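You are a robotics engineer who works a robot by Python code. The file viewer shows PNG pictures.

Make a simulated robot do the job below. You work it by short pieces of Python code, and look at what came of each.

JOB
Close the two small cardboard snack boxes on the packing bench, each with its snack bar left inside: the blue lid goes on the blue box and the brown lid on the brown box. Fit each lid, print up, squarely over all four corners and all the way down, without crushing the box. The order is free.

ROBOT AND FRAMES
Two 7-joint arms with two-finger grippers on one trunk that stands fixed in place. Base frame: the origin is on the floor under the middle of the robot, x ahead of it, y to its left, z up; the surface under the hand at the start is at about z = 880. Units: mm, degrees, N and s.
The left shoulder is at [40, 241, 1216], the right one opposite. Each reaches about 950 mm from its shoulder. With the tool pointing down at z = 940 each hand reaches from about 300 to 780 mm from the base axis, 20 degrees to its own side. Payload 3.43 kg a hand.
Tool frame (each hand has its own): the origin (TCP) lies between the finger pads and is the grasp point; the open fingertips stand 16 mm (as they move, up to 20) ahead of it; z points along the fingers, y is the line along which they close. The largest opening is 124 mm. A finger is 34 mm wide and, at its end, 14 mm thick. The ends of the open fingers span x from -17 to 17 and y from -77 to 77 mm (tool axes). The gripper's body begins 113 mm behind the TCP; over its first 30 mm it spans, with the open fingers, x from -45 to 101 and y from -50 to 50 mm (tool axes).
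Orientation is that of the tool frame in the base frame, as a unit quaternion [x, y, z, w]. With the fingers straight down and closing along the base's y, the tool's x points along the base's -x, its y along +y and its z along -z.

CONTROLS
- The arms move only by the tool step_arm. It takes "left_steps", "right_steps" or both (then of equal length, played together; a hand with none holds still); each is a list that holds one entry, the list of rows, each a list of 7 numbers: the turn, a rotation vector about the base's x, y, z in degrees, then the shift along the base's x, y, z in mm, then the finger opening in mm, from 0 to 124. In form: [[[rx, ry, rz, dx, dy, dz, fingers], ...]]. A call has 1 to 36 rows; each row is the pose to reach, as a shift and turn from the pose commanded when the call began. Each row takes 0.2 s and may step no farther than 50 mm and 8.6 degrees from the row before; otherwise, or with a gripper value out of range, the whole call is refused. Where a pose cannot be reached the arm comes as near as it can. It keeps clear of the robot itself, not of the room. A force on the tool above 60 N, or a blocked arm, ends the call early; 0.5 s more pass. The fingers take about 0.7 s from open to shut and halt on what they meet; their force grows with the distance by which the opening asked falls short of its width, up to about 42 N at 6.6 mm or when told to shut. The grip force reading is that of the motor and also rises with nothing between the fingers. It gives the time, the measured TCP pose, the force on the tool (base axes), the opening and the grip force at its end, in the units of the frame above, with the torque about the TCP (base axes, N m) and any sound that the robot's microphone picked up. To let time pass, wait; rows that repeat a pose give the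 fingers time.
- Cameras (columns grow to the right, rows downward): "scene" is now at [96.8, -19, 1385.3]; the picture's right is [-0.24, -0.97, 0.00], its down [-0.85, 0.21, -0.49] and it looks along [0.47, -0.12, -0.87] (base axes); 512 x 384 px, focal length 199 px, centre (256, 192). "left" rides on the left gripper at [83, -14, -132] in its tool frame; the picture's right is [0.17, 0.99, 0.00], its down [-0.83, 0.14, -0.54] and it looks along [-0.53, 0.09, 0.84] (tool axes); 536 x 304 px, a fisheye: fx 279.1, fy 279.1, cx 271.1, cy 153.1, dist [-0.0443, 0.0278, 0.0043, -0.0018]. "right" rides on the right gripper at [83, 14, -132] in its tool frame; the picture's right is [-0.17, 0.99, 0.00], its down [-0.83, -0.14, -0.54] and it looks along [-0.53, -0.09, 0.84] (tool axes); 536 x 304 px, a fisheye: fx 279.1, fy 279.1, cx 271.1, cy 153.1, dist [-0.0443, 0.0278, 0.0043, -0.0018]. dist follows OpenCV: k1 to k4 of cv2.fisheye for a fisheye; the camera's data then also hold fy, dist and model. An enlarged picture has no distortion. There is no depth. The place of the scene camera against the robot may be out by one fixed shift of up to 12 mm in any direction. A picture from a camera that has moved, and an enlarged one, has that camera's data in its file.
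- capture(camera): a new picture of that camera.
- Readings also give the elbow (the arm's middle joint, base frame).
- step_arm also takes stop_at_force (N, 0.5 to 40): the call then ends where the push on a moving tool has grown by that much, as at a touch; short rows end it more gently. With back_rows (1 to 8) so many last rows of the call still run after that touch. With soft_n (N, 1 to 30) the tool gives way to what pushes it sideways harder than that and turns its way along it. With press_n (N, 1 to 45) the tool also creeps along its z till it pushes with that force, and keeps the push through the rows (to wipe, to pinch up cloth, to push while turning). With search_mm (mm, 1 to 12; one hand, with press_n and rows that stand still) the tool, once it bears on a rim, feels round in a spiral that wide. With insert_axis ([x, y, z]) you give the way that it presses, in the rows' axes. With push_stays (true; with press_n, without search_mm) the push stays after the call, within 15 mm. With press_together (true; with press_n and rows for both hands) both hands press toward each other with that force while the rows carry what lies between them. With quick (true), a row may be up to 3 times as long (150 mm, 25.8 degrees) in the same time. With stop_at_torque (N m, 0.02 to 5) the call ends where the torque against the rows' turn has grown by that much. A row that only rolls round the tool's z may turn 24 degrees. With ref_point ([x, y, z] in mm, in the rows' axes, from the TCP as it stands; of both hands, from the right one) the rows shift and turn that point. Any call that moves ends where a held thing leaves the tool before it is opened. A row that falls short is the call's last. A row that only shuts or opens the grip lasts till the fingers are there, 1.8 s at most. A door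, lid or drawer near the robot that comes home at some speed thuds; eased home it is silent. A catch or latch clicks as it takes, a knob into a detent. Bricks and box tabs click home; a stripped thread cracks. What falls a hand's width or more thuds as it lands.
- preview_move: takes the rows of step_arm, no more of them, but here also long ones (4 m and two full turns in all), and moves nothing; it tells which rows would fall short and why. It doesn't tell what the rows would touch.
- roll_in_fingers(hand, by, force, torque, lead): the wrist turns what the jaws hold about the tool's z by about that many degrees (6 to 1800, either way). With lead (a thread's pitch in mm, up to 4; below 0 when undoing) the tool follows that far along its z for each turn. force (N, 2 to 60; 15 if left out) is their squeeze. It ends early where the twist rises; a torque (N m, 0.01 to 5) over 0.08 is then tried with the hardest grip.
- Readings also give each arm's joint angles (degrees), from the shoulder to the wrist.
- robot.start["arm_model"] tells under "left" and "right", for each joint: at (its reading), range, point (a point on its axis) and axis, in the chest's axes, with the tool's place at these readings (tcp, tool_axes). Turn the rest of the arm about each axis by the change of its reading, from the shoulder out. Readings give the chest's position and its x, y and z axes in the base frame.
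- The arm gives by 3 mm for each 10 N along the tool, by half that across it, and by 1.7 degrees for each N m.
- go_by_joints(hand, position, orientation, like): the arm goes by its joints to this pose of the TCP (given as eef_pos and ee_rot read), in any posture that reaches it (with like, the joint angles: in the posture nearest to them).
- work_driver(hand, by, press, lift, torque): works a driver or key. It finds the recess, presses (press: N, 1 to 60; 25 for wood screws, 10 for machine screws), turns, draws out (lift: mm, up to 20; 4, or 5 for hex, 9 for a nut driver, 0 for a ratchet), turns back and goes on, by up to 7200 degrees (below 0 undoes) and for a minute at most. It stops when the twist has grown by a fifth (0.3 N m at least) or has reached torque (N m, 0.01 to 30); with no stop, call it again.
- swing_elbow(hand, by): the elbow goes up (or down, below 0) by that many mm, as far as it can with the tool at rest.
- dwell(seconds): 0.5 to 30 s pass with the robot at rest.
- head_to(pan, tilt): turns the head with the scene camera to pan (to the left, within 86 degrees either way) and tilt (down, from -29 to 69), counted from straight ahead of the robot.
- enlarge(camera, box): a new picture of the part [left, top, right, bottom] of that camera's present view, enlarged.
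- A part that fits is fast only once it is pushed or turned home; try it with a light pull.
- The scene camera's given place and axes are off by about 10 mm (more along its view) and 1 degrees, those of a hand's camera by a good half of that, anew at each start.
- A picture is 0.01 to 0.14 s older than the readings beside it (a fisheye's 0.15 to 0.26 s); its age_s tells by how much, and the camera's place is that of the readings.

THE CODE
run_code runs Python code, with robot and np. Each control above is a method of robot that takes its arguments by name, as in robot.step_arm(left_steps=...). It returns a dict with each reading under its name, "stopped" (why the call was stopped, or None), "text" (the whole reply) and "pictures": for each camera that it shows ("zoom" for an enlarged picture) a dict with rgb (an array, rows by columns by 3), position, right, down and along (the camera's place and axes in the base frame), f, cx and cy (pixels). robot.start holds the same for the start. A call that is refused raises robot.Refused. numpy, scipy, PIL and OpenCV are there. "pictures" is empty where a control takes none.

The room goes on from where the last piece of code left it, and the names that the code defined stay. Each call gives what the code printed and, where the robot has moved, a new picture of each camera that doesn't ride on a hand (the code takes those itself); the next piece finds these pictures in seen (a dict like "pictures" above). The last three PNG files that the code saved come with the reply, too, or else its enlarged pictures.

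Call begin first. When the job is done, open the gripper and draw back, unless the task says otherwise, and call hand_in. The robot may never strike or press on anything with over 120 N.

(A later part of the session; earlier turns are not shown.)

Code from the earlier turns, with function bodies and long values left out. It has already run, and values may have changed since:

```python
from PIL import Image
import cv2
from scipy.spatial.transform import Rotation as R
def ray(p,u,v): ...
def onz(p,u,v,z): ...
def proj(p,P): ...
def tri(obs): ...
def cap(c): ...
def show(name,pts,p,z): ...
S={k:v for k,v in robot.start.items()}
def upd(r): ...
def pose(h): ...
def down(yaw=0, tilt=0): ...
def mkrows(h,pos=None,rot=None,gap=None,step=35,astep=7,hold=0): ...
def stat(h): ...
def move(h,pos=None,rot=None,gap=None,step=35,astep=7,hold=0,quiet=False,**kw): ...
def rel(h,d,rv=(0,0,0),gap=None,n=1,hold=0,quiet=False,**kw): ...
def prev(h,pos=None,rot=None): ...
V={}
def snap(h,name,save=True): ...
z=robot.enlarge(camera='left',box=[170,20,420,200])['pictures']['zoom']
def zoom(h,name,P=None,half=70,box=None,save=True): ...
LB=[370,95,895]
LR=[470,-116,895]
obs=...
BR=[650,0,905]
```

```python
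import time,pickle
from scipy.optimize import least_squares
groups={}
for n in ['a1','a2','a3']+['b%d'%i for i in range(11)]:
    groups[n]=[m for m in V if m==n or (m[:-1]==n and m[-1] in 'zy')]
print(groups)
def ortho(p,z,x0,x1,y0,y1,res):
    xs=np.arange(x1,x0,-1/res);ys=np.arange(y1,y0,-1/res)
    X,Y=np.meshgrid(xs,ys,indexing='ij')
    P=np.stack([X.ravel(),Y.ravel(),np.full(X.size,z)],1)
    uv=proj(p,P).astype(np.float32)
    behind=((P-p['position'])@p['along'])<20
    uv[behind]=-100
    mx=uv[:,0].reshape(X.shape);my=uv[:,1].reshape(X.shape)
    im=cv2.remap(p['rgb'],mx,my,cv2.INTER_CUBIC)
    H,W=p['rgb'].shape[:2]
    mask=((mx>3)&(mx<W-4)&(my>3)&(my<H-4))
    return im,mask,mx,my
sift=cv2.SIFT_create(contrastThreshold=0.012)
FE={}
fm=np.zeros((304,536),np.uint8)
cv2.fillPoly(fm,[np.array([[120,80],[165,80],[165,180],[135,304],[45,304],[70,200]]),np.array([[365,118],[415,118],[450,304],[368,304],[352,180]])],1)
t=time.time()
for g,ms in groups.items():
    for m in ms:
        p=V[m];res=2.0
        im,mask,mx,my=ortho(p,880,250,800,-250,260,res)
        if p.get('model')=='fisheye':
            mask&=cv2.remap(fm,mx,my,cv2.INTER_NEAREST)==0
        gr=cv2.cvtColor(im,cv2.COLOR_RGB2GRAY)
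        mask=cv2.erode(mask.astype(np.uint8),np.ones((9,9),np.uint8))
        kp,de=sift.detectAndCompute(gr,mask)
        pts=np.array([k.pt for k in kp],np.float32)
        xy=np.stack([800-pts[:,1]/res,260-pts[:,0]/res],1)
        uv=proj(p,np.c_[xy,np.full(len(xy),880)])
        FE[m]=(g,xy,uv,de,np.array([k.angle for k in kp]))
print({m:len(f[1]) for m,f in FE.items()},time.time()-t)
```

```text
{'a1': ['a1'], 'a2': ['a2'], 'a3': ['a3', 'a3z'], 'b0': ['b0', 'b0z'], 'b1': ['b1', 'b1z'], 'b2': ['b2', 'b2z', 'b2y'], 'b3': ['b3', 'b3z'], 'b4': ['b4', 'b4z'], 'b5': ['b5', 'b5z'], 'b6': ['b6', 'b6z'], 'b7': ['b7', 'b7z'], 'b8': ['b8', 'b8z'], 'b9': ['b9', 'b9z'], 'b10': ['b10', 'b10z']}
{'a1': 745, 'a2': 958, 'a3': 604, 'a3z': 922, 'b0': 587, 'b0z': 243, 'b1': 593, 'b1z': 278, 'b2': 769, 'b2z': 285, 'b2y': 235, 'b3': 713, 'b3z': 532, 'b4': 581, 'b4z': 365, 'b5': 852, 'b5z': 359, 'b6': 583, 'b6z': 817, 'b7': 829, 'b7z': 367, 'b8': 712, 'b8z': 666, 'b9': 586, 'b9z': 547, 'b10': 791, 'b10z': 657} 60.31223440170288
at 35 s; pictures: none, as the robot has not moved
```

```python
names=list(FE)
MT=[]
for i,a in enumerate(names):
    for b in names[i+1:]:
        if FE[a][0]==FE[b][0]: continue
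        xa,xb=FE[a][1],FE[b][1];da,db=FE[a][3],FE[b][3]
        D=np.sqrt(np.maximum((da**2).sum(1)[:,None]+(db**2).sum(1)[None]-2*da@db.T,0))
        dist=np.linalg.norm(xa[:,None]-xb[None],axis=2)
        dan=np.abs((FE[a][4][:,None]-FE[b][4][None]+180)%360-180)
        D2=np.where(dist<50,D,1e4)
        o=np.argsort(D2,1)[:,:2];ii=np.arange(len(xa))
        ok=(D2[ii,o[:,0]]<0.65*D2[ii,o[:,1]])&(D2[ii,o[:,0]]<220)&(dan[ii,o[:,0]]<15)&(dist[ii,o[:,0]]<30)
        if ok.sum()>=6:
            for k in ii[ok]: MT.append((a,b,FE[a][2][k],FE[b][2][o[k,0]]))
from collections import Counter
print(len(MT),Counter((m[0],m[1]) for m in MT))
```

```text
8038 Counter({('a3', 'b0'): 368, ('b8z', 'b9z'): 186, ('a1', 'a2'): 141, ('a2', 'b10'): 127, ('b8z', 'b10z'): 127, ('b8', 'b9'): 119, ('b5', 'b6'): 115, ('b2', 'b3'): 113, ('a3z', 'b0z'): 105, ('b5', 'b7'): 101, ('b7', 'b8'): 98, ('b8', 'b10'): 97, ('a2', 'b7'): 96, ('a1', 'b7'): 92, ('b9z', 'b10z'): 92, ('a2', 'b8'): 88, ('a3z', 'b0'): 86, ('a2', 'b5'): 83, ('a1', 'b10'): 81, ('a1', 'b8'): 80, ('a2', 'b9'): 80, ('b7', 'b10'): 77, ('b7', 'b9'): 69, ('a1', 'b9'): 67, ('a3z', 'b2z'): 66, ('b1z', 'b2z'): 63, ('b9', 'b10'): 63, ('a3', 'b4'): 62, ('b6', 'b7'): 61, ('a3z', 'b1z'): 60, ('b1', 'b2'): 60, ('a1', 'b3'): 59, ('b3', 'b4'): 59, ('b6z', 'b10z'): 59, ('a1', 'b5'): 58, ('b7z', 'b10z'): 58, ('b6z', 'b8z'): 57, ('b3z', 'b4z'): 55, ('b0', 'b4'): 54, ('b0z', 'b1z'): 54, ('a2', 'b10z'): 52, ('b6z', 'b7z'): 52, ('b3', 'b5'): 51, ('a1', 'b2'): 50, ('b2', 'b4'): 49, ('a2', 'b2'): 48, ('a3z', 'b3z'): 48, ('a3', 'b3'): 47, ('b0', 'b3'): 47, ('b3', 'b8'): 47, ('b7', 'b10z'): 47, ('b8', 'b10z'): 47, ('a2', 'b6'): 46, ('b3', 'b10'): 44, ('a2', 'b3'): 43, ('b5z', 'b7z'): 42, ('b6z', 'b9z'): 42, ('b0z', 'b2z'): 41, ('b7z', 'b8z'): 41, ('a2', 'b1'):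 40, ('b1', 'b4'): 40, ('b1', 'b6z'): 39, ('b2', 'b10'): 39, ('b3', 'b7'): 39, ('b5', 'b10'): 39, ('b5', 'b8'): 38, ('a3z', 'b1'): 37, ('a2', 'b9z'): 36, ('a3z', 'b6z'): 36, ('b6', 'b8'): 36, ('b6z', 'b7'): 36, ('b8z', 'b9'): 36, ('a1', 'b6z'): 35, ('b1', 'b3'): 35, ('b2y', 'b3z'): 35, ('b6', 'b10'): 35, ('a2', 'b8z'): 34, ('b7', 'b8z'): 34, ('b7z', 'b8'): 33, ('a3', 'b2'): 32, ('b1', 'b10'): 32, ('b9', 'b10z'): 32, ('a1', 'b6'): 31, ('b1z', 'b3z'): 31, ('a3', 'b1'): 30, ('a3', 'b8'): 30, ('b0', 'b2'): 30, ('b2', 'b7'): 30, ('b3z', 'b4'): 30, ('b5', 'b9'): 30, ('a1', 'b1'): 29, ('b0', 'b8'): 29, ('b1', 'b7'): 29, ('b5', 'b7z'): 29, ('b2z', 'b3z'): 28, ('b2z', 'b4'): 28, ('b6z', 'b8'): 28, ('b8', 'b9z'): 28, ('a1', 'b10z'): 27, ('a2', 'b6z'): 27, ('b1', 'b8'): 27, ('b3', 'b9'): 27, ('a3', 'b9'): 26, ('a3z', 'b4'): 26, ('b0', 'b1'): 26, ('b2', 'b8'): 26, ('a1', 'b0'): 25, ('a3', 'b0z'): 25, ('b1', 'b2z'): 25, ('b1', 'b3z'): 25, ('b2', 'b6z'): 25, ('b4', 'b9'): 25, ('b6z', 'b10'): 25, ('b7z', 'b9'): 25, ('a1', 'a3'): 24, ('a3', 'b7'): 24, ('a3z', 'b2'): 24, ('b0', 'b3z'): 24, ('b2', 'b5'): 24, ('b6z', 'b9'): 24, ('b7', 'b9z'): 24, ('b7z', 'b10'): 24, ('a3', 'b2z'): 23, ('b0', 'b9'): 23, ('b0z', 'b3z'): 23, ('b1z', 'b2y'): 23, ('b4', 'b7'): 23, ('b5', 'b8z'): 23, ('a3', 'b3z'): 22, ('b2', 'b6'): 22, ('b2', 'b9'): 22, ('b3', 'b5z'): 22, ('b3z', 'b9'): 22, ('b5', 'b6z'): 22, ('b6', 'b10z'): 22, ('a3z', 'b2y'): 21, ('b1', 'b9'): 21, ('b3', 'b7z'): 21, ('b8z', 'b10'): 21, ('b9z', 'b10'): 21, ('a2', 'b7z'): 20, ('a3', 'b1z'): 20, ('a3', 'b6z'): 20, ('b0', 'b1z'): 20, ('b0', 'b2z'): 20, ('b1z', 'b6z'): 20, ('b2', 'b3z'): 20, ('b3', 'b6'): 20, ('a1', 'b7z'): 19, ('a2', 'a3'): 19, ('b0', 'b6z'): 19, ('b0', 'b7'): 19, ('b4', 'b8'): 19, ('b5', 'b9z'): 19, ('b6', 'b7z'): 19, ('b1', 'b10z'):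 18, ('b4', 'b6z'): 18, ('b4', 'b10'): 18, ('a3', 'b2y'): 17, ('b0', 'b10'): 17, ('b1', 'b6'): 17, ('b2', 'b10z'): 17, ('b2z', 'b6z'): 17, ('a1', 'b5z'): 16, ('a2', 'b0'): 16, ('b0z', 'b1'): 16, ('b1', 'b2y'): 16, ('b1', 'b9z'): 16, ('b4z', 'b5'): 16, ('b5', 'b10z'): 16, ('a2', 'b5z'): 15, ('a3', 'b10'): 15, ('b0z', 'b2y'): 15, ('b1', 'b8z'): 15, ('b2', 'b4z'): 15, ('b2', 'b7z'): 15, ('b3', 'b4z'): 15, ('b4', 'b5'): 15, ('b7z', 'b9z'): 15, ('a1', 'b9z'): 14, ('a3', 'b5'): 14, ('b2', 'b5z'): 14, ('b2y', 'b3'): 14, ('b3', 'b6z'): 14, ('a3z', 'b3'): 13, ('b1z', 'b2'): 13, ('b2y', 'b4'): 13, ('b6', 'b8z'): 13, ('a1', 'b8z'): 12, ('a2', 'b4'): 12, ('a3z', 'b4z'): 12, ('b0', 'b2y'): 12, ('b0', 'b5'): 12, ('b1', 'b5'): 12, ('b2y', 'b4z'): 12, ('b6', 'b9z'): 12, ('a3', 'b4z'): 11, ('b0', 'b4z'): 11, ('b4z', 'b9'): 11, ('b5z', 'b6z'): 11, ('a1', 'b4'): 10, ('b1z', 'b3'): 10, ('b1z', 'b4'): 10, ('b2z', 'b3'): 10, ('b3z', 'b8'): 10, ('a3z', 'b8'): 9, ('b0z', 'b2'): 9, ('b0z', 'b6z'): 9, ('b2y', 'b6z'): 9, ('b2y', 'b10z'): 9, ('a1', 'b1z'): 8, ('a3', 'b6'): 8, ('b2y', 'b9'): 8, ('b3z', 'b6z'): 8, ('b3z', 'b7'): 8, ('b5z', 'b7'): 8, ('b6', 'b9'): 8, ('a1', 'a3z'): 7, ('a3z', 'b5'): 7, ('a3z', 'b10'): 7, ('b2y', 'b7z'): 7, ('b3', 'b10z'): 7, ('b3z', 'b5'): 7, ('b3z', 'b10'): 7, ('a1', 'b2y'): 6, ('a1', 'b3z'): 6, ('a2', 'b1z'): 6, ('a2', 'b2z'): 6, ('a2', 'b2y'): 6, ('a3z', 'b7'): 6, ('b0z', 'b3'): 6, ('b0z', 'b4'): 6, ('b2y', 'b8'): 6, ('b2y', 'b10'): 6, ('b3z', 'b7z'): 6, ('b4z', 'b7'): 6, ('b5z', 'b10'): 6})
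at 35 s; pictures: none, as the robot has not moved
```

```python
def camR(p):
    M=np.stack([p['right'],p['down'],p['along']],1).astype(float)
    U,_,Wt=np.linalg.svd(M);return U@Wt
def camray(p,uv):
    uv=np.atleast_2d(np.array(uv,float))
    if p.get('model')=='fisheye':
        K=np.array([[p['f'],0,p['cx']],[0,p['fy'],p['cy']],[0,0,1.]])
        xy=cv2.fisheye.undistortPoints(uv[None],K,np.array(p['dist'],float))[0]
    else: xy=(uv-[p['cx'],p['cy']])/p['f']
    d=np.c_[xy,np.ones(len(xy))];return d/np.linalg.norm(d,axis=1)[:,None]
G=list(groups);gi={g:i for i,g in enumerate(G)}
MT2=[m for m in MT if {FE[m[0]][0],FE[m[1]][0]}!={'a3','b0'}]
ia=np.array([gi[FE[m[0]][0]] for m in MT2]);ib=np.array([gi[FE[m[1]][0]] for m in MT2])
ra=np.array([camray(V[m[0]],m[2])[0] for m in MT2]);rb=np.array([camray(V[m[1]],m[3])[0] for m in MT2])
sg=np.array([np.hypot(0.4/V[m[0]]['f'],0.4/V[m[1]]['f']) for m in MT2])
R_n=np.array([camR(V[g]) for g in G]);P_n=np.array([V[g]['position'] for g in G],float)
def cams(x):
    dR=R.from_rotvec(x[:3],degrees=True).as_matrix()
    e=x[6:].reshape(-1,6)
    Rs=R.from_rotvec(e[:,:3],degrees=True).as_matrix()@R_n@dR
    T=np.array([V[g]['tcp'][0] for g in G])
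    Ps=P_n+R_n@x[3:6]
    Ps=T+np.einsum('nij,nj->ni',R.from_rotvec(e[:,:3],degrees=True).as_matrix(),Ps-T)+e[:,3:]
    return Rs,Ps
def geom(x):
    Rs,Ps=cams(x)
    da=np.einsum('nij,nj->ni',Rs[ia],ra);db=np.einsum('nij,nj->ni',Rs[ib],rb)
    b=Ps[ib]-Ps[ia];n=np.cross(da,db);nn=np.linalg.norm(n,axis=1)
    ta=(np.cross(b,db)*n).sum(1)/nn**2;tb=(np.cross(b,da)*n).sum(1)/nn**2
    bh=b/np.linalg.norm(b,axis=1)[:,None]
    den=np.sqrt((np.cross(bh,da)**2).sum(1)+(np.cross(bh,db)**2).sum(1))
    ep=(bh*n).sum(1)/den
    X=(Ps[ia]+da*ta[:,None]+Ps[ib]+db*tb[:,None])/2
    return ep,X,nn
def resf(x,sr=0.12,sp=0.25):
    ep,X,nn=geom(x);e=x[6:].reshape(-1,6)
    r=ep/sg
    r=np.sign(r)*np.sqrt(np.log1p(r**2))*0.7
    return np.r_[r,(e[:,:3]/sr).ravel(),(e[:,3:]/sp).ravel(),x[:3]/1.0,x[3:6]/6]
t=time.time()
x=np.zeros(6+6*len(G))
s=least_squares(lambda y:resf(np.r_[y,x[6:]]),x[:6]);x[:6]=s.x;print(s.x,np.median(np.abs(geom(x)[0]/sg)))
s=least_squares(resf,x,max_nfev=40);x=s.x;print(x[:6],np.median(np.abs(geom(x)[0]/sg)),time.time()-t)
print(x[6:].reshape(-1,6))
C=np.linalg.inv(s.jac.T@s.jac);print(np.sqrt(np.diag(C))[:6])
ep,X,nn=geom(x)
ok=(np.abs(ep/sg)<1.5)&(nn>0.3)
h,e=np.histogram(X[ok,2],np.arange(850,920,1.));print([(int(a),int(b)) for a,b in zip(e,h) if b>5])
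```

```text
[0.03 0.35 0.26 2.22 4.92 9.26] 0.8932283413807833
[0.11 0.2  0.21 3.1  4.83 9.53] 0.4340483849285154 6.196762800216675
[[ 0.21  0.09  0.01 -0.08  0.45 -0.13]
 [ 0.14 -0.04  0.09 -0.48  0.71  0.36]
 [ 0.05  0.19  0.04 -0.4  -0.09  0.06]
 [ 0.03  0.15  0.05 -0.36 -0.22 -0.14]
 [-0.06 -0.09 -0.08  0.47 -0.02  0.13]
 [ 0.    0.02  0.03 -0.23  0.27 -0.47]
 [-0.18  0.07  0.   -0.07 -0.64  0.22]
 [-0.03 -0.04 -0.06  0.17 -0.04  0.1 ]
 [ 0.01 -0.06 -0.    0.17 -0.01 -0.31]
 [-0.05  0.09  0.01  0.05  0.23  0.06]
 [-0.16 -0.22 -0.03  0.53 -0.17 -0.14]
 [ 0.05 -0.13  0.03  0.11 -0.11  0.21]
 [ 0.07 -0.08  0.03 -0.24  0.12  0.34]
 [-0.21 -0.1   0.01  0.36 -0.46 -0.29]]
[0.06 0.05 0.05 0.22 0.34 0.48]
[(876, 8), (877, 18), (878, 71), (879, 253), (880, 989), (881, 869), (882, 201), (883, 54), (884, 27), (885, 12), (886, 11), (887, 6), (888, 15), (889, 19), (890, 98), (891, 213), (892, 315), (893, 64), (894, 30), (895, 59), (896, 234), (897, 732), (898, 137), (899, 30), (900, 12)]
at 35 s; pictures: none, as the robot has not moved
```

```python
HE={'left':x[:6].copy()}
Rs_,Ps_=cams(x)
def cal(p,name=None):
    q=dict(p)
    g=FE[name][0] if name in FE else None
    if g is not None:
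        M=Rs_[gi[g]];P=Ps_[gi[g]]
    else:
        he=HE[p['hand']];M0=camR(p)
        M=M0@R.from_rotvec(he[:3],degrees=True).as_matrix();P=np.array(p['position'])+M0@he[3:]
    q['position']=P;q['right']=M[:,0];q['down']=M[:,1];q['along']=M[:,2]
    return q
def C_(n): return cal(V[n],n)
def tris(obs):
    Q=[]
    for k,o in obs.items():
        X,e=tri([(C_(n),u,v) for n,u,v in o]);print(k,X,np.array(e));Q.append(X)
    Q=np.array(Q);print('centre',Q.mean(0),[round(float(np.linalg.norm(Q[i]-Q[(i+1)%4])),1) for i in range(4)],[round(float(np.degrees(np.arctan2(*(Q[(i+1)%4]-Q[i])[1::-1]))),1) for i in range(4)])
    return Q
print('blue box');QB=tris(obs)
print('brown box')
QR=tris({'mm':[('b3z',363,68),('b4z',102,189)],'mp':[('b3z',333,316),('b4z',351,207)],'pp':[('b3z',28,295),('b4z',323,475)],'pm':[('b3z',-3,45),('b4z',123,463)]})
print('blue lid')
QLB=tris({'a':[('b8z',97,136),('b9z',92,43),('b10z',127,388)],'b':[('b8z',406,198),('b9z',432,104),('b10z',137,86)],'c':[('b8z',305,393),('b9z',368,332),('b10z',385,129)],'d':[('b8z',54,324),('b9z',84,290),('b10z',323,414)]})
show('brown lid',[(60,21),(346,73),(283,407),(60,375)],C_('b5z'),897.3)
for n in ['b6z','b7z']: Image.fromarray(V[n]['rgb']).save(n+'.png')
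```

```text
blue box
mm [558.36  82.45 914.85] [1.36 0.21 0.8  1.16]
mp [589.53 185.86 915.14] [0.49 0.34 0.81 0.47]
pp [665.13 163.19 914.22] [0.25 0.2  0.05]
pm [633.92  59.03 913.31] [0.28 0.28]
centre [611.73 122.63 914.38] [108.0, 78.9, 108.7, 79.1] [73.2, -16.7, -106.7, 162.8]
brown box
mm [639.5  -57.99 917.7 ] [0.31 0.31]
mp [612.56  15.46 916.65] [0.21 0.21]
pp [714.93  54.16 913.41] [0.12 0.12]
pm [740.   -20.13 917.21] [1.03 1.03]
centre [676.75  -2.12 916.24] [78.2, 109.5, 78.5, 107.4] [110.1, 20.7, -71.3, -159.4]
blue lid
a [399.5   22.44 897.47] [0.14 0.11 0.24]
b [298.48  77.18 897.09] [0.06 0.12 0.11]
c [338.8  151.64 896.42] [0.31 0.31 0.19]
d [439.77  96.72 896.86] [0.7  0.12 0.62]
centre [369.14  86.99 896.96] [114.9, 84.7, 114.9, 84.5] [151.5, 61.6, -28.5, -118.5]
brown lid [ 483.61 -135.78  897.3 ]
[[ 463.25 -203.87  897.3 ]
 [ 412.12 -136.33  897.3 ]
 [ 504.07  -67.4   897.3 ]
 [ 555.01 -135.52  897.3 ]]
[np.float64(84.7), np.float64(114.9), np.float64(85.1), np.float64(114.4)] [np.float64(127.1), np.float64(36.9), np.float64(-53.2), np.float64(-143.3)]
at 35 s; pictures: b6z.png, b7z.png
```

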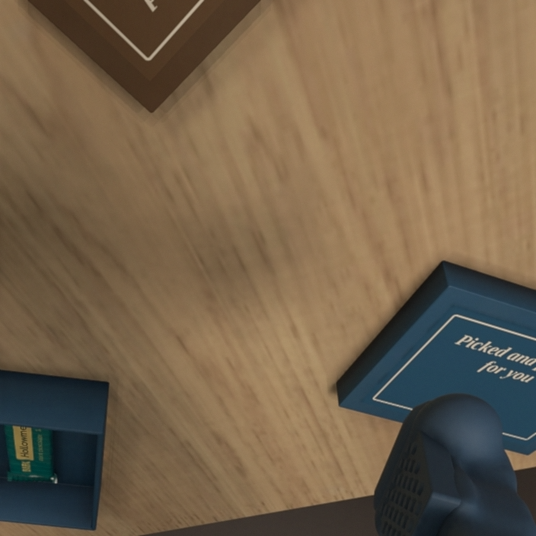

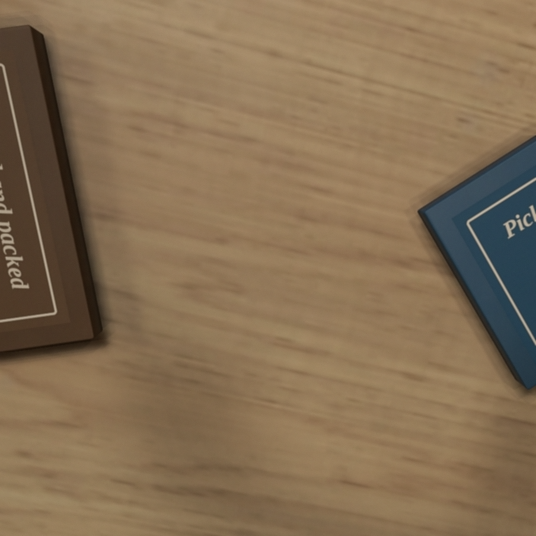

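```python
move('left',[369,87,960],down(-28.5),gap=100,hold=3)
snap('left','c0')
zoom('left','c0z',box=[110,60,230,180]);
zoom('scene','s1',[369,87,920],half=45);
```

```text
left pos [368.5  85.9 957.7] yaw -28.60 z [  -0.39    0.1  -100.  ] F [0.3, 0.0, -0.3] M [0.0, -0.02, -0.03] gap 100.0 gf 0.0 stop None
at 37 s; pictures: scene, c0.png, c0z.png, s1.png
```

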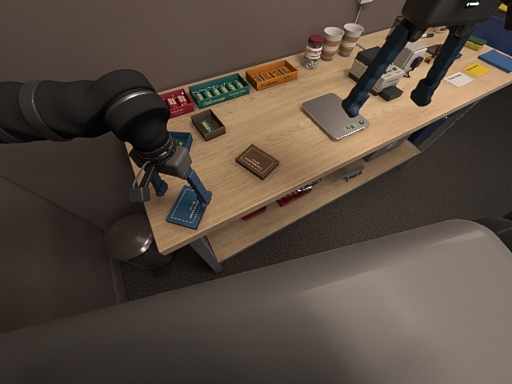

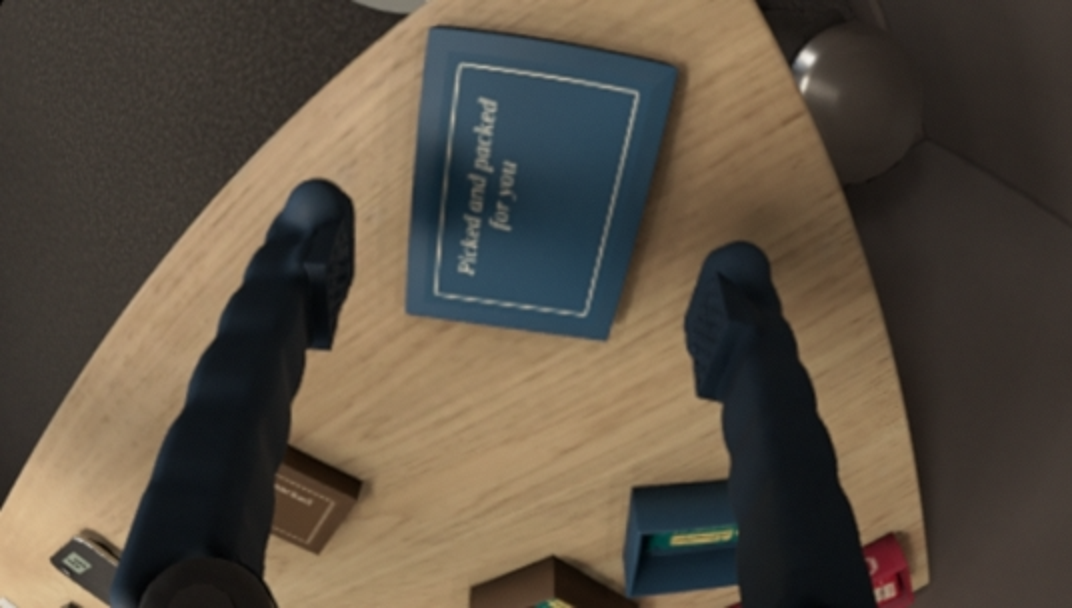

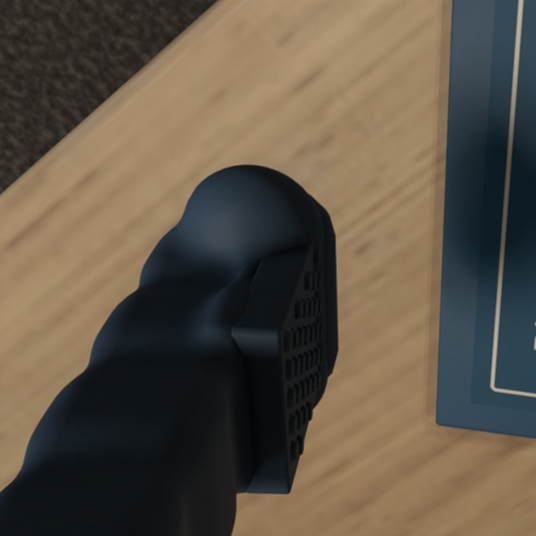

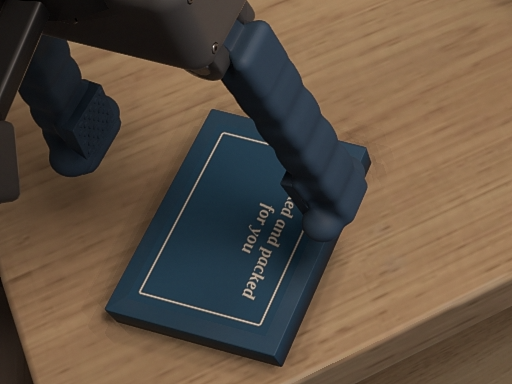

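```python
# nominal mount from the start
def nominal(h):
    As=[];ts=[]
    for n,p in V.items():
        if p.get('hand')==h and 'tcp' in p:
            T,Rt=p['tcp'];Rt=Rt.as_matrix()
            As.append(Rt.T@camR(p));ts.append(Rt.T@(p['position']-T))
    return R.from_matrix(np.array(As)).mean().as_matrix(),np.mean(ts,0),np.std(ts,0)
NOM={'left':nominal('left')};print(NOM)
def intool(p):
    A,t,_=NOM[p['hand']];he=HE[p['hand']]
    M=A@R.from_rotvec(he[:3],degrees=True).as_matrix()
    q=dict(p);q['position']=t+A@he[3:];q['right']=M[:,0];q['down']=M[:,1];q['along']=M[:,2]
    return q
q=intool(V['c0z']);print(q['position'])
def onplane(p,u,v,ax,val):
    d=ray(p,u,v);o=np.array(p['position']);return o+d*(val-o[ax])/d[ax]
for uv in [(279,331),(290,492),(309,243),(337,370),(335,235),(326,400)]:
    print(uv,onplane(q,*uv,1,-50))
show('lid',[(431/2,27/2),(679/2,66/2),(608/2,339/2),(406/2,313/2)],C_('c0'),897)
```

```text
{'left': (array([[ 0.17, -0.83, -0.53],
       [ 0.99,  0.14,  0.09],
       [-0.  , -0.54,  0.84]]), array([  82.46,  -14.07, -132.63]), array([0.93, 1.18, 0.49]))}
[  73.9    -9.49 -127.21]
(279, 331) [  7.48 -50.   -15.77]
(290, 492) [-18.98 -50.   -15.3 ]
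(309, 243) [ 14.14 -50.    -2.83]
(337, 370) [-12.47 -50.     8.19]
(335, 235) [ 10.41 -50.     8.9 ]
(326, 400) [-14.38 -50.     2.19]
lid [367.68  86.71 897.  ]
[[297.57  77.01 897.  ]
 [337.47 151.54 897.  ]
 [437.82  96.52 897.  ]
 [397.84  21.76 897.  ]]
[np.float64(84.5), np.float64(114.4), np.float64(84.8), np.float64(114.5)] [np.float64(61.8), np.float64(-28.7), np.float64(-118.1), np.float64(151.1)]
at 37 s; pictures: none, as the robot has not moved
```

```python
for n in G+['c0']:
    p=V[n];T,Rt=p['tcp'];Rt=Rt.as_matrix()
    A=NOM['left'][0]
    print(n,Rt.T@(p['position']-T),R.from_matrix(Rt.T@camR(p)@A.T).as_rotvec(degrees=True), A@camR(p).T@(p['position']-T))
zoom('left','c0y',box=[305,100,425,220]);
```

```text
a1 [  81.15  -14.52 -133.69] [-0.03 -0.15 -0.19] [  80.85  -14.17 -133.91]
a2 [  81.31  -13.08 -131.85] [ 0.25 -0.02  0.12] [  81.23  -13.83 -131.81]
a3 [  81.64  -12.83 -132.29] [ 0.2  -0.12  0.02] [  81.36  -13.32 -132.41]
b0 [  81.64  -12.93 -132.39] [ 0.19 -0.11  0.01] [  81.39  -13.4  -132.5 ]
b1 [  82.8   -14.48 -132.66] [-0.15 -0.09 -0.1 ] [  82.62  -13.99 -132.83]
b2 [  84.7   -14.99 -132.68] [0.08 0.04 0.08] [  84.77  -15.3  -132.6 ]
b3 [  82.24  -16.56 -132.85] [-0.03 -0.    0.08] [  82.21  -16.6  -132.86]
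b4 [  82.29  -14.15 -132.08] [-0.12 -0.02 -0.03] [  82.24  -13.85 -132.14]
b5 [  82.05  -13.65 -132.8 ] [0.03 0.07 0.06] [  82.2   -13.79 -132.69]
b6 [  81.9   -15.14 -132.58] [-0.05 -0.03 -0.01] [  81.84  -15.02 -132.63]
b7 [  82.96  -13.63 -132.76] [-0.13 -0.02 -0.04] [  82.91  -13.27 -132.82]
b8 [  81.87  -14.23 -131.71] [-0.02  0.07 -0.04] [  82.04  -14.13 -131.62]
b9 [  82.11  -15.02 -132.33] [-0.05  0.04 -0.07] [  82.23  -14.8  -132.28]
b10 [  83.23  -11.97 -133.22] [-0.02  0.11  0.01] [  83.48  -11.94 -133.06]
c0 [  82.24  -12.57 -133.47] [0.02 0.06 0.03] [  82.37  -12.65 -133.38]
at 37 s; pictures: c0y.png
```

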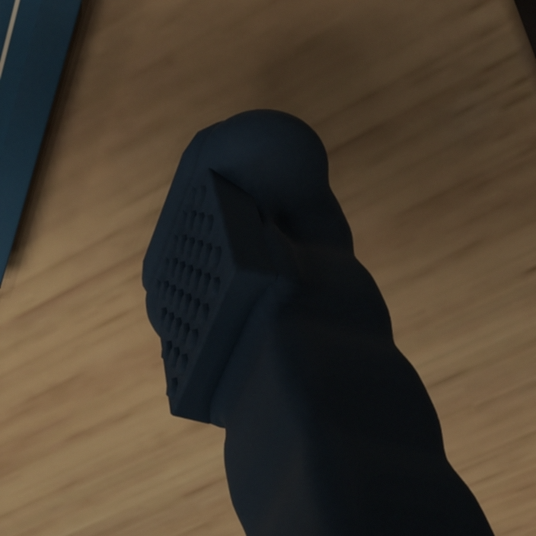

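```python
q1=intool(V['c0z']);q2=intool(V['c0y'])
for y0 in [0,1,2,3]:
  for a,b in [((279,331),(236,268)),((290,492),(171,412)),((309,243),(211,168))]:
    print(y0,onplane(q1,*a,1,y0-50),onplane(q2,*b,1,y0+50))
```

```text
0 [  7.48 -50.   -15.77] [  7.1   50.   -16.26]
0 [-18.98 -50.   -15.3 ] [-18.85  50.   -15.38]
0 [ 14.14 -50.    -2.83] [12.23 50.    1.46]
1 [  9.12 -49.   -18.53] [  5.98  51.   -14.39]
1 [-16.68 -49.   -18.07] [-20.4  51.  -13.5]
1 [ 15.61 -49.    -5.9 ] [11.19 51.    3.62]
2 [ 10.76 -48.   -21.28] [  4.86  52.   -12.53]
2 [-14.39 -48.   -20.83] [-21.96  52.   -11.62]
2 [ 17.09 -48.    -8.97] [10.15 52.    5.79]
3 [ 12.4  -47.   -24.03] [  3.73  53.   -10.66]
3 [-12.1  -47.   -23.59] [-23.52  53.    -9.74]
3 [ 18.56 -47.   -12.04] [ 9.12 53.    7.95]
at 37 s; pictures: none, as the robot has not moved
```

```python
from scipy.ndimage import map_coordinates,gaussian_filter1d
def find_edges(p,A,B,mode,rad=6,n=30,t0=0.08,t1=0.92,minresp=1.5):
    # returns image points on edge near projection of segment AB
    A=np.array(A,float);B=np.array(B,float)
    ts=np.linspace(t0,t1,n);P=A+(B-A)*ts[:,None]
    uv=proj(p,P);tg=proj(p,P+(B-A)*1e-3)-uv;tg/=np.linalg.norm(tg,axis=1)[:,None]
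    nr=np.c_[-tg[:,1],tg[:,0]];s=np.arange(-rad-3,rad+3.01,0.25)
    im=p['rgb'].astype(float);H,W=im.shape[:2];out=[]
    for i in range(n):
        if not(4<uv[i,0]<W-5 and 4<uv[i,1]<H-5): continue
        prof=0
        for k in (-2,-1,0,1,2):
            q=uv[i]+s[:,None]*nr[i]+k*tg[i]
            prof=prof+np.stack([map_coordinates(im[...,c],[q[:,1]-PO,q[:,0]-PO],order=1,mode='nearest') for c in range(3)],1)/5
        if mode=='ridge': r=-gaussian_filter1d(prof.mean(1),6,order=2)*16*4
        elif mode=='edge': r=np.linalg.norm(gaussian_filter1d(prof,3,axis=0,order=1),axis=1)*4
        elif mode=='+': r=gaussian_filter1d(prof.mean(1),3,order=1)*4
        elif mode=='-': r=-gaussian_filter1d(prof.mean(1),3,order=1)*4
        r=np.where(np.abs(s)<=rad,r,-1);j=np.argmax(r)
        if r[j]>minresp and abs(s[j])<rad-0.3:
            dj=0.5*(r[j-1]-r[j+1])/(r[j-1]-2*r[j]+r[j+1])
            out.append(uv[i]+(s[j]+dj*0.25)*nr[i])
    return np.array(out).reshape(-1,2)
PO=0.0
def rays(p,uv):
    M=np.stack([p['right'],p['down'],p['along']],1);return camray(p,uv)@M.T
def line_res(p,d,A,B):
    n=np.cross(A-p['position'],B-p['position']);n/=np.linalg.norm(n)
    return d@n*p['f']
def fit(segfun,x0,views,free=None,rads=(10,4,3),prior=None,verbose=True):
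    # segfun(x,i)-> list of (A,B,mode[,t0,t1]); views: calibrated pictures
    x=np.array(x0,float);free=np.arange(len(x)) if free is None else np.array(free)
    for rad in rads:
        O=[]
        for i,p in enumerate(views):
            for j,sg_ in enumerate(segfun(x,i)):
                kw={} if len(sg_)<5 else dict(t0=sg_[3],t1=sg_[4])
                e=find_edges(p,sg_[0],sg_[1],sg_[2],rad,**kw)
                if len(e): O.append((i,j,e,rays(p,e)))
        def f(y):
            xx=x.copy();xx[free]=y;SS=[segfun(xx,i) for i in range(len(views))]
            r=[line_res(views[i],d,SS[i][j][0],SS[i][j][1]) for i,j,e,d in O]
            if prior is not None: r.append(prior(xx))
            return np.concatenate(r)
        s=least_squares(f,x[free],loss='cauchy',f_scale=0.7);x[free]=s.x
    if verbose:
        SS=[segfun(x,i) for i in range(len(views))]
        print('x',x,'med',np.round(np.median(np.abs(s.fun)),2),[(i,j,len(e),round(float(np.median(line_res(views[i],d,SS[i][j][0],SS[i][j][1]))),1)) for i,j,e,d in O])
    return x,O
def overlay(p,segs,name,O=None,vi=0,sc=2,gamma=0.6,col=(255,0,0)):
    im=(255*(p['rgb']/255.)**gamma).astype(np.uint8)
    im=cv2.resize(im,None,fx=sc,fy=sc,interpolation=cv2.INTER_CUBIC)
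    for sg_ in segs:
        A,B=np.array(sg_[0]),np.array(sg_[1])
        uv=(proj(p,A+(B-A)*np.linspace(0,1,40)[:,None])+0.5)*sc-0.5
        for k in range(0,39,2): cv2.line(im,tuple(np.round(uv[k]*16).astype(int)),tuple(np.round(uv[k+1]*16).astype(int)),col,1,cv2.LINE_AA,4)
    if O:
        for i,j,e,d in O:
            if i==vi:
                for u in (e+0.5)*sc-0.5: cv2.circle(im,tuple(np.round(u).astype(int)),1,(0,255,0),-1)
    Image.fromarray(im).save(name+'.png')
def rect(c,Rm,L,W,z=0,ox=0,oy=0):
    P=[np.array(c)+Rm@np.array([ox+a*L/2,oy+b*W/2,z]) for a,b in [(1,1),(-1,1),(-1,-1),(1,-1)]]
    return [(P[i],P[(i+1)%4]) for i in range(4)]
def Rz(a,rx=0,ry=0): return R.from_euler('ZYX',[a,ry,rx],degrees=True).as_matrix()
print(tris({'a':[('b9z',126,90),('b10z',157,368)],'b':[('b9z',389,136),('b10z',171,130)],'c':[('b9z',348,301),('b10z',345,160)],'d':[('b9z',116,266),('b10z',301,387)]}))
def lidseg(x,i):
    Rm=Rz(x[3]);return [(*s,'edge') for s in rect(x[:3],Rm,x[4],x[5])]+[(*s,'ridge') for s in rect(x[:3],Rm,x[6],x[7],0,x[8],x[9])]
vs=[C_('b9z'),C_('b10z')]
xl,O=fit(lidseg,[369.1,87,897,-28.5,115,85,90,61,0,0],vs,rads=(4,2,1.5))
overlay(vs[1],lidseg(xl,1),'o',O,1)
```

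```text
a [394.91  38.63 897.98] [0.34 0.34]
b [314.47  82.18 897.07] [0.11 0.11]
c [343.32 135.63 898.25] [0.33 0.33]
d [423.96  92.18 897.38] [0.25 0.25]
centre [369.16  87.16 897.67] [91.5, 60.7, 91.6, 60.9] [151.6, 61.6, -28.3, -118.5]
[[394.91  38.63 897.98]
 [314.47  82.18 897.07]
 [343.32 135.63 898.25]
 [423.96  92.18 897.38]]
x [369.39  86.72 897.17 -28.59 115.18  85.11  91.4   61.05  -0.06   0.21] med 0.07 [(0, 0, 30, -0.5), (0, 1, 30, -0.1), (0, 2, 28, -0.0), (0, 3, 30, -0.0), (0, 4, 30, -0.1), (0, 5, 30, 0.0), (0, 6, 30, -0.0), (0, 7, 30, -0.2), (1, 0, 30, 0.3), (1, 1, 30, 0.1), (1, 2, 30, 0.0), (1, 3, 30, -0.0), (1, 4, 30, 0.1), (1, 5, 30, -0.0), (1, 6, 30, 0.0), (1, 7, 30, 0.3)]
at 37 s; pictures: o.png
```

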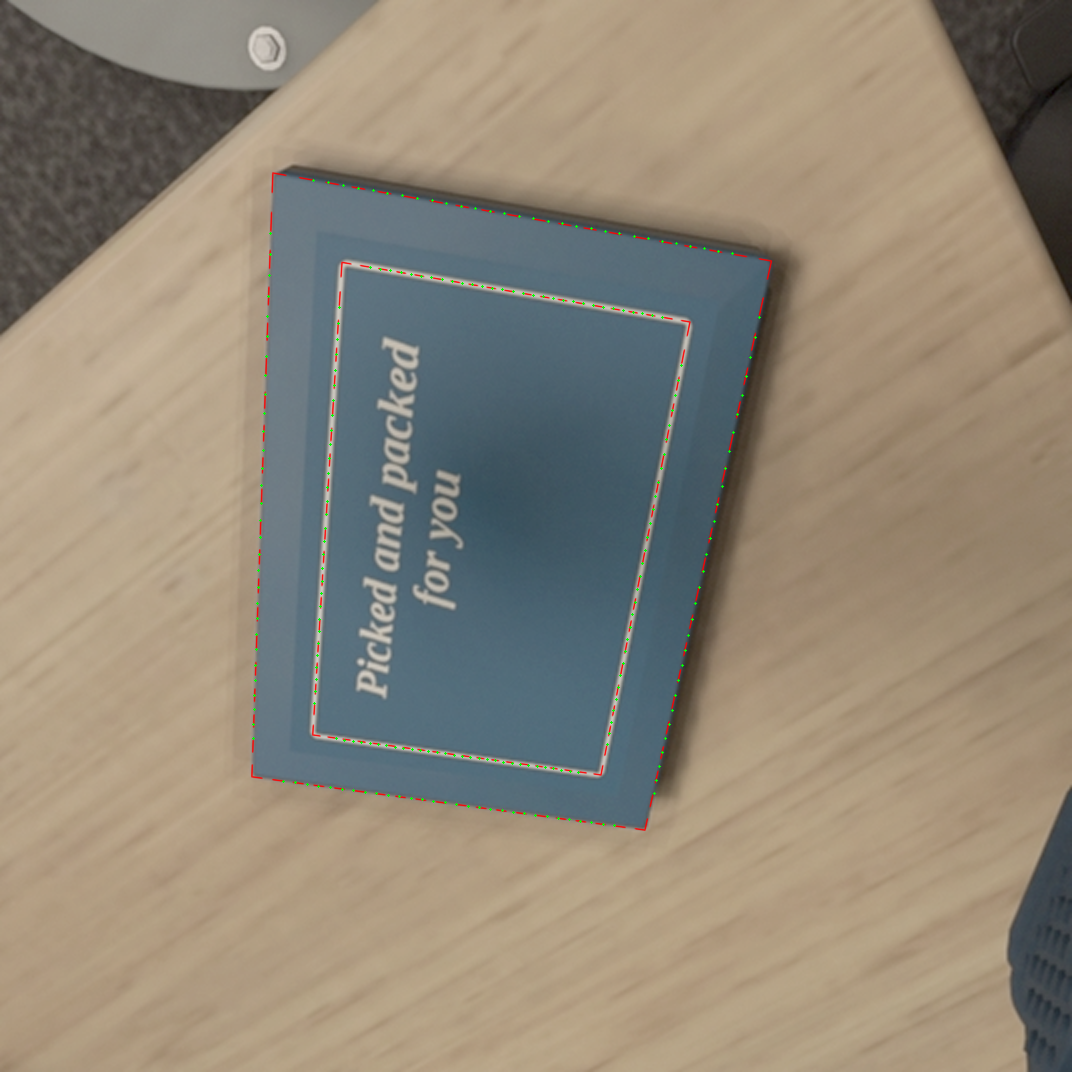

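```python
def boxsil(cam,c,yaw,L,W,z0,z1,rr=0.):
    Rm=Rz(yaw);out=[]
    top=rect([c[0],c[1],z1],Rm,L,W);bot=rect([c[0],c[1],z0],Rm,L,W)
    ns=[Rm@np.array(v) for v in [(0,1,0),(-1,0,0),(0,-1,0),(1,0,0)]]
    for k in range(4):
        dd=(cam-top[k][0]);s=dd@ns[k]
        if s>0: out.append((*bot[k],'edge'))
        else:
            a=np.array([s,dd[2]]);a/=np.linalg.norm(a);nrm=np.array([a[1],-a[0]])
            off=(-rr+rr*nrm[0])*ns[k]+np.array([0,0,-rr+rr*nrm[1]])
            out.append((top[k][0]+off,top[k][1]+off,'edge'))
    return out
for nm,x0,vn in [('blue',[611.7,122.6,73.2,109.5,79.5,881,915,1.],['a3z','b0z','b1z','b2z','b2y','b3z']),('brown',[676.7,-2.1,20,109.5,79.5,881,915,1.],['b3z','b4z'])]:
    vs=[C_(n) for n in vn]
    sf=lambda x,i: boxsil(vs[i]['position'],x[:2],*x[2:])
    xb,O=fit(sf,x0,vs,free=[0,1,2,3,4,6],rads=(8,4,3))
    for i in ([2,3] if nm=='blue' else [1]): overlay(vs[i],sf(xb,i)+rect([xb[0],xb[1],xb[6]],Rz(xb[2]),xb[3],xb[4]),'o%s%d'%(nm,i),O,i)
    globals()['x_'+nm]=xb
```

```text
x [611.58 122.41  73.01 109.64  79.61 881.   915.42   1.  ] med 0.29 [(0, 0, 30, -0.4), (0, 1, 30, -0.2), (0, 2, 30, -0.2), (0, 3, 30, -1.6), (1, 0, 30, -0.7), (1, 1, 17, -0.3), (1, 2, 29, -0.0), (1, 3, 30, -1.6), (2, 0, 30, 1.0), (2, 1, 30, -0.1), (2, 2, 30, -0.4), (2, 3, 30, 0.1), (3, 0, 30, -0.1), (3, 1, 24, 0.4), (3, 2, 23, 1.2), (3, 3, 23, 0.3), (4, 0, 26, 0.3), (4, 1, 30, 0.5), (4, 2, 8, 1.0), (5, 0, 5, -0.4), (5, 1, 30, -0.2), (5, 2, 30, 0.1)]
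x [676.76  -2.99  20.2  108.48  79.07 881.   916.71   1.  ] med 0.31 [(0, 0, 30, 0.5), (0, 1, 30, 0.2), (0, 2, 30, 0.6), (0, 3, 26, 0.1), (1, 0, 30, -0.8), (1, 1, 30, -0.3), (1, 2, 30, -0.5), (1, 3, 30, -0.1)]
at 37 s; pictures: oblue2.png, oblue3.png, obrown1.png
```

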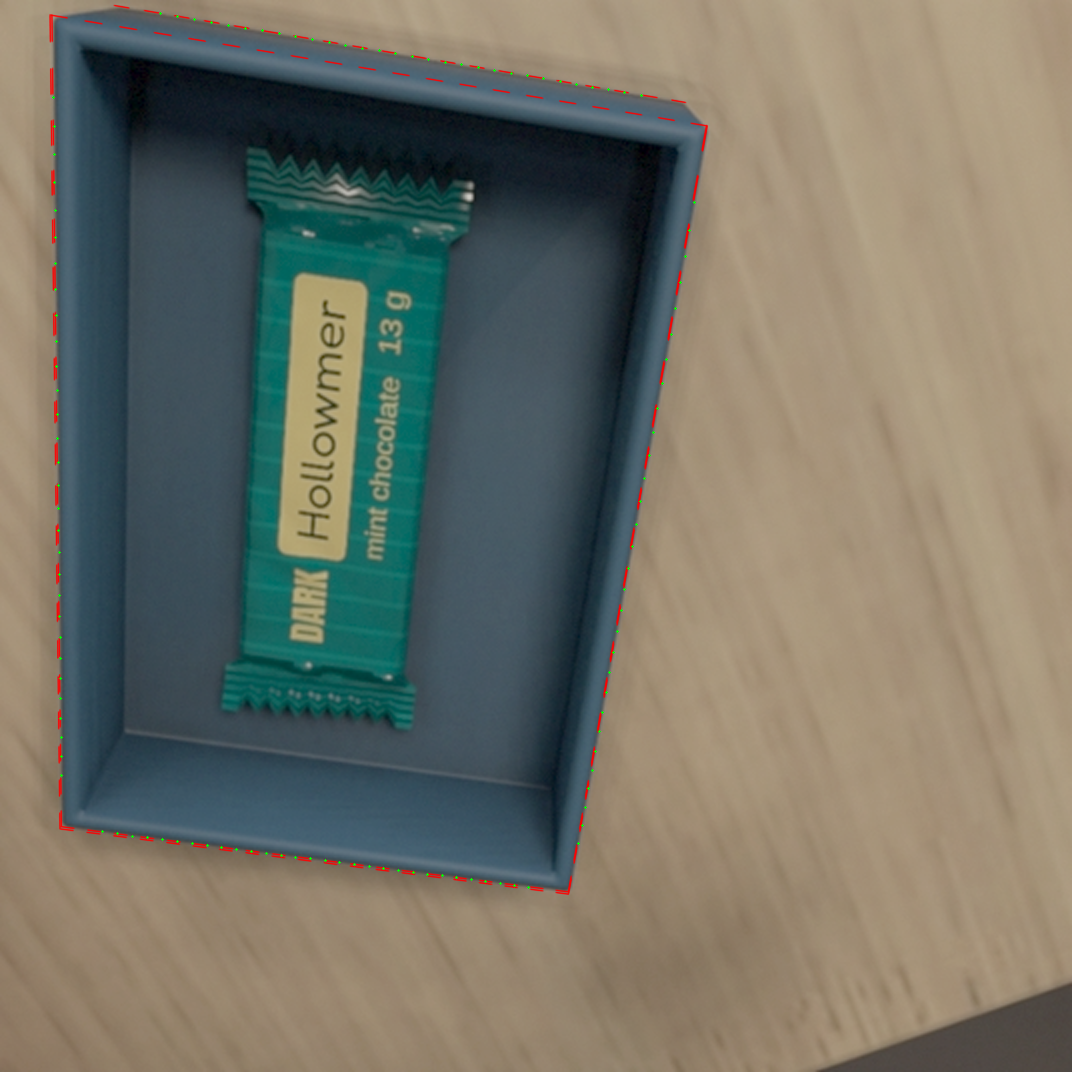

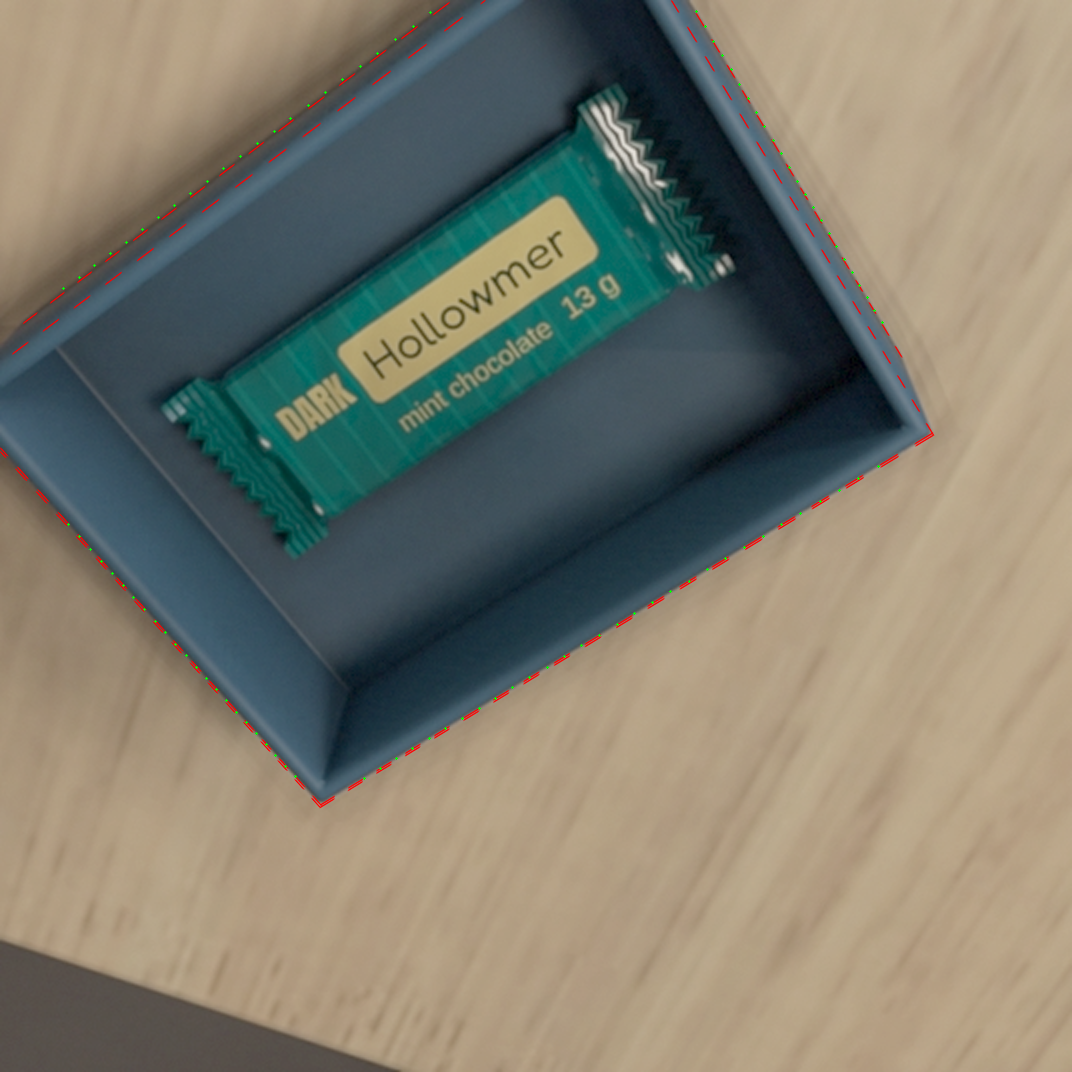

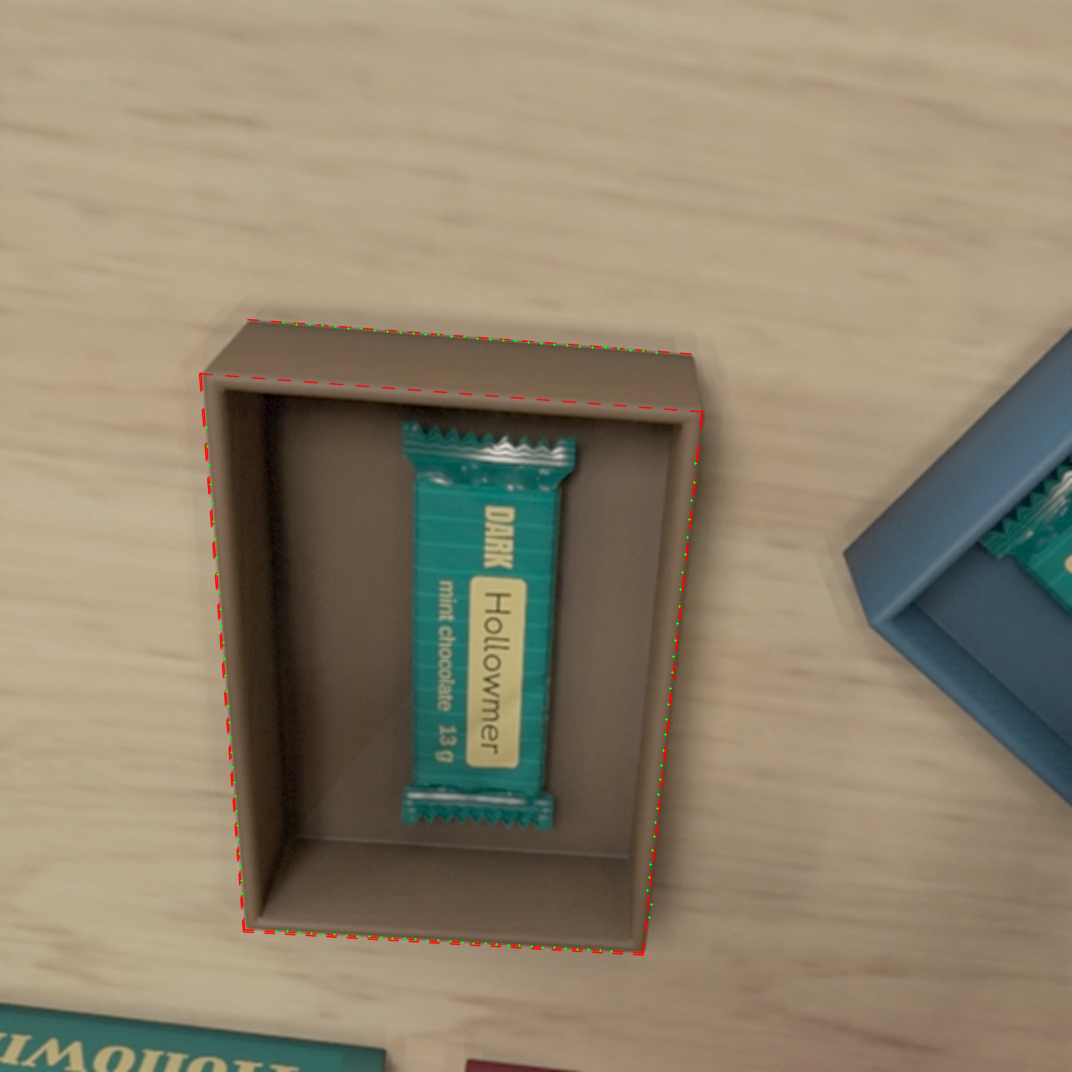

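```python
def tpose(h='left',p=None):
    p=p or cap(h);A,t,_=NOM[h]
    Rt=camR(p)@A.T
    return np.array(p['position'])-Rt@t,R.from_matrix(Rt)
def tstat(h='left'):
    T,Rt=tpose(h);m=Rt.as_matrix()
    print('  camtool',T,'yaw %.2f'%np.degrees(np.arctan2(-m[0,1],m[1,1])),'z',np.round(m[:,2]*100,2));return T,Rt
def goto(pos,rot,h='left',it=2,step=25,**kw):
    for k in range(it):
        T,Rt=tpose(h)
        d=np.array(pos)-T;rv=(rot*Rt.inv()).as_rotvec(degrees=True)
        if k and np.linalg.norm(d)<0.4 and np.linalg.norm(rv)<0.2: break
        n=max(1,int(np.ceil(max(np.linalg.norm(d)/step,np.linalg.norm(rv)/6))))
        rel(h,d,rv,n=n,hold=2,quiet=True,**kw)
        if S['stopped']: print('STOPPED',S['stopped']);break
    stat(h);return tstat(h)
goto([368.8,86.8,925],down(-28.6),it=3)
snap('left','c1',False);z=zoom('left','c1z',box=[150,0,430,280])
vs=[cal(z)]
x1,O=fit(lidseg,xl,vs,free=[0,1,2,3],rads=(8,3,2))
```

```text
left pos [367.5  86.8 926.1] yaw -28.82 z [  -0.44   -0.09 -100.  ] F [0.0, -0.7, 0.2] M [-0.01, -0.02, 0.03] gap 100.0 gf 0.0 stop None
  camtool [369.66  86.69 925.03] yaw -28.63 z [  -0.65    0.11 -100.  ]
x [369.84  85.26 896.96 -28.63 115.18  85.11  91.4   61.05  -0.06   0.21] med 0.12 [(0, 0, 30, 0.1), (0, 1, 30, 0.0), (0, 2, 30, -0.0), (0, 3, 30, -0.4), (0, 4, 30, 0.1), (0, 5, 30, -0.1), (0, 6, 30, 0.2), (0, 7, 30, 0.2)]
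at 39 s; pictures: scene, c1z.png
```

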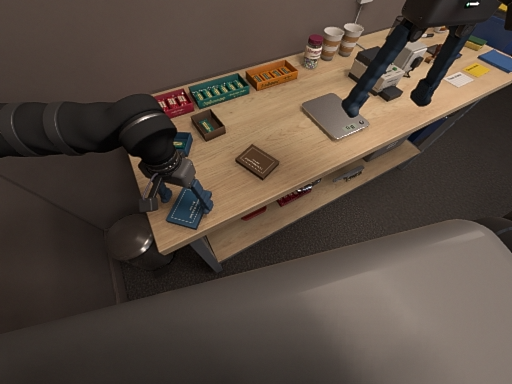

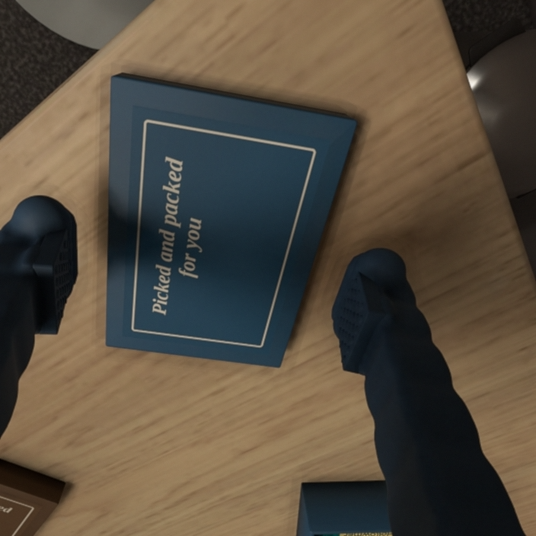

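```python
FLIP=np.diag([-1.,1,-1])  # tool frame <-> 'upright' hand frame (x forward, y left, z up)
def inhand(p):
    q=intool(p)
    for k in('position','right','down','along'): q[k]=FLIP@q[k]
    return q
LD=[115.2,85.1,91.4,61.05]
def lidseg6(x,i=0,outline=True):
    Rm=Rz(x[3],x[4],x[5])
    s=[(*s,'ridge') for s in rect(x[:3],Rm,LD[2],LD[3])]
    if outline: s+=[(*s,'edge') for s in rect(x[:3],Rm,LD[0],LD[1])]
    return s
xh,O=fit(lidseg6,[0,0,-28,0,0,0],[inhand(z)],rads=(10,3,2))
Rt=Rz(-28.6)
rel('left',Rt@np.array([xh[0],xh[1],0])+[0,0,-17],n=2,hold=2);tstat()
r=rel('left',[0,0,-14],n=14,stop_at_force=3);tstat()
z=zoom('left','c2z',box=[150,0,430,280])
xh,O=fit(lidseg6,[0,0,897-tpose()[0][2],0,0,0],[inhand(z)],rads=(10,3,2))
zoom('scene','s1',[369,87,900],half=45);
```

```text
x [  1.03  -0.93 -27.83  -0.    -0.11  -0.15] med 0.14 [(0, 0, 30, 0.2), (0, 1, 30, 0.1), (0, 2, 30, -0.1), (0, 3, 30, 0.2), (0, 4, 30, -0.3), (0, 5, 30, -0.1), (0, 6, 30, 0.2), (0, 7, 30, -0.2)]
left pos [367.4  86.4 909.3] yaw -28.71 z [  -0.58    0.15 -100.  ] F [-0.3, -0.2, -0.8] M [0.0, -0.02, -0.01] gap 100.0 gf 0.0 stop None
  camtool [368.86  85.74 909.56] yaw -28.66 z [  -0.71    0.18 -100.  ]
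left pos [366.4  84.9 897.2] yaw -28.71 z [  -0.29    0.49 -100.  ] F [-0.1, -0.2, 1.1] M [-0.02, -0.02, -0.03] gap 100.0 gf 0.0 stop stopped in row 12 (left hand): the force on the tool changed by as much as was asked; the commanded pose now lies on the row's line, as far along as the tool got
  camtool [368.81  85.64 897.95] yaw -28.76 z [  -0.41    0.35 -100.  ]
x [-0.34  0.84 -1.11 -0.02 -0.14 -0.14] med 0.14 [(0, 0, 30, 0.2), (0, 1, 30, 0.1), (0, 2, 30, -0.1), (0, 3, 30, 0.3), (0, 4, 30, -0.2), (0, 5, 30, -0.1), (0, 6, 30, 0.2), (0, 7, 30, -0.3)]
at 43 s; pictures: scene, c2z.png, s1.png
```

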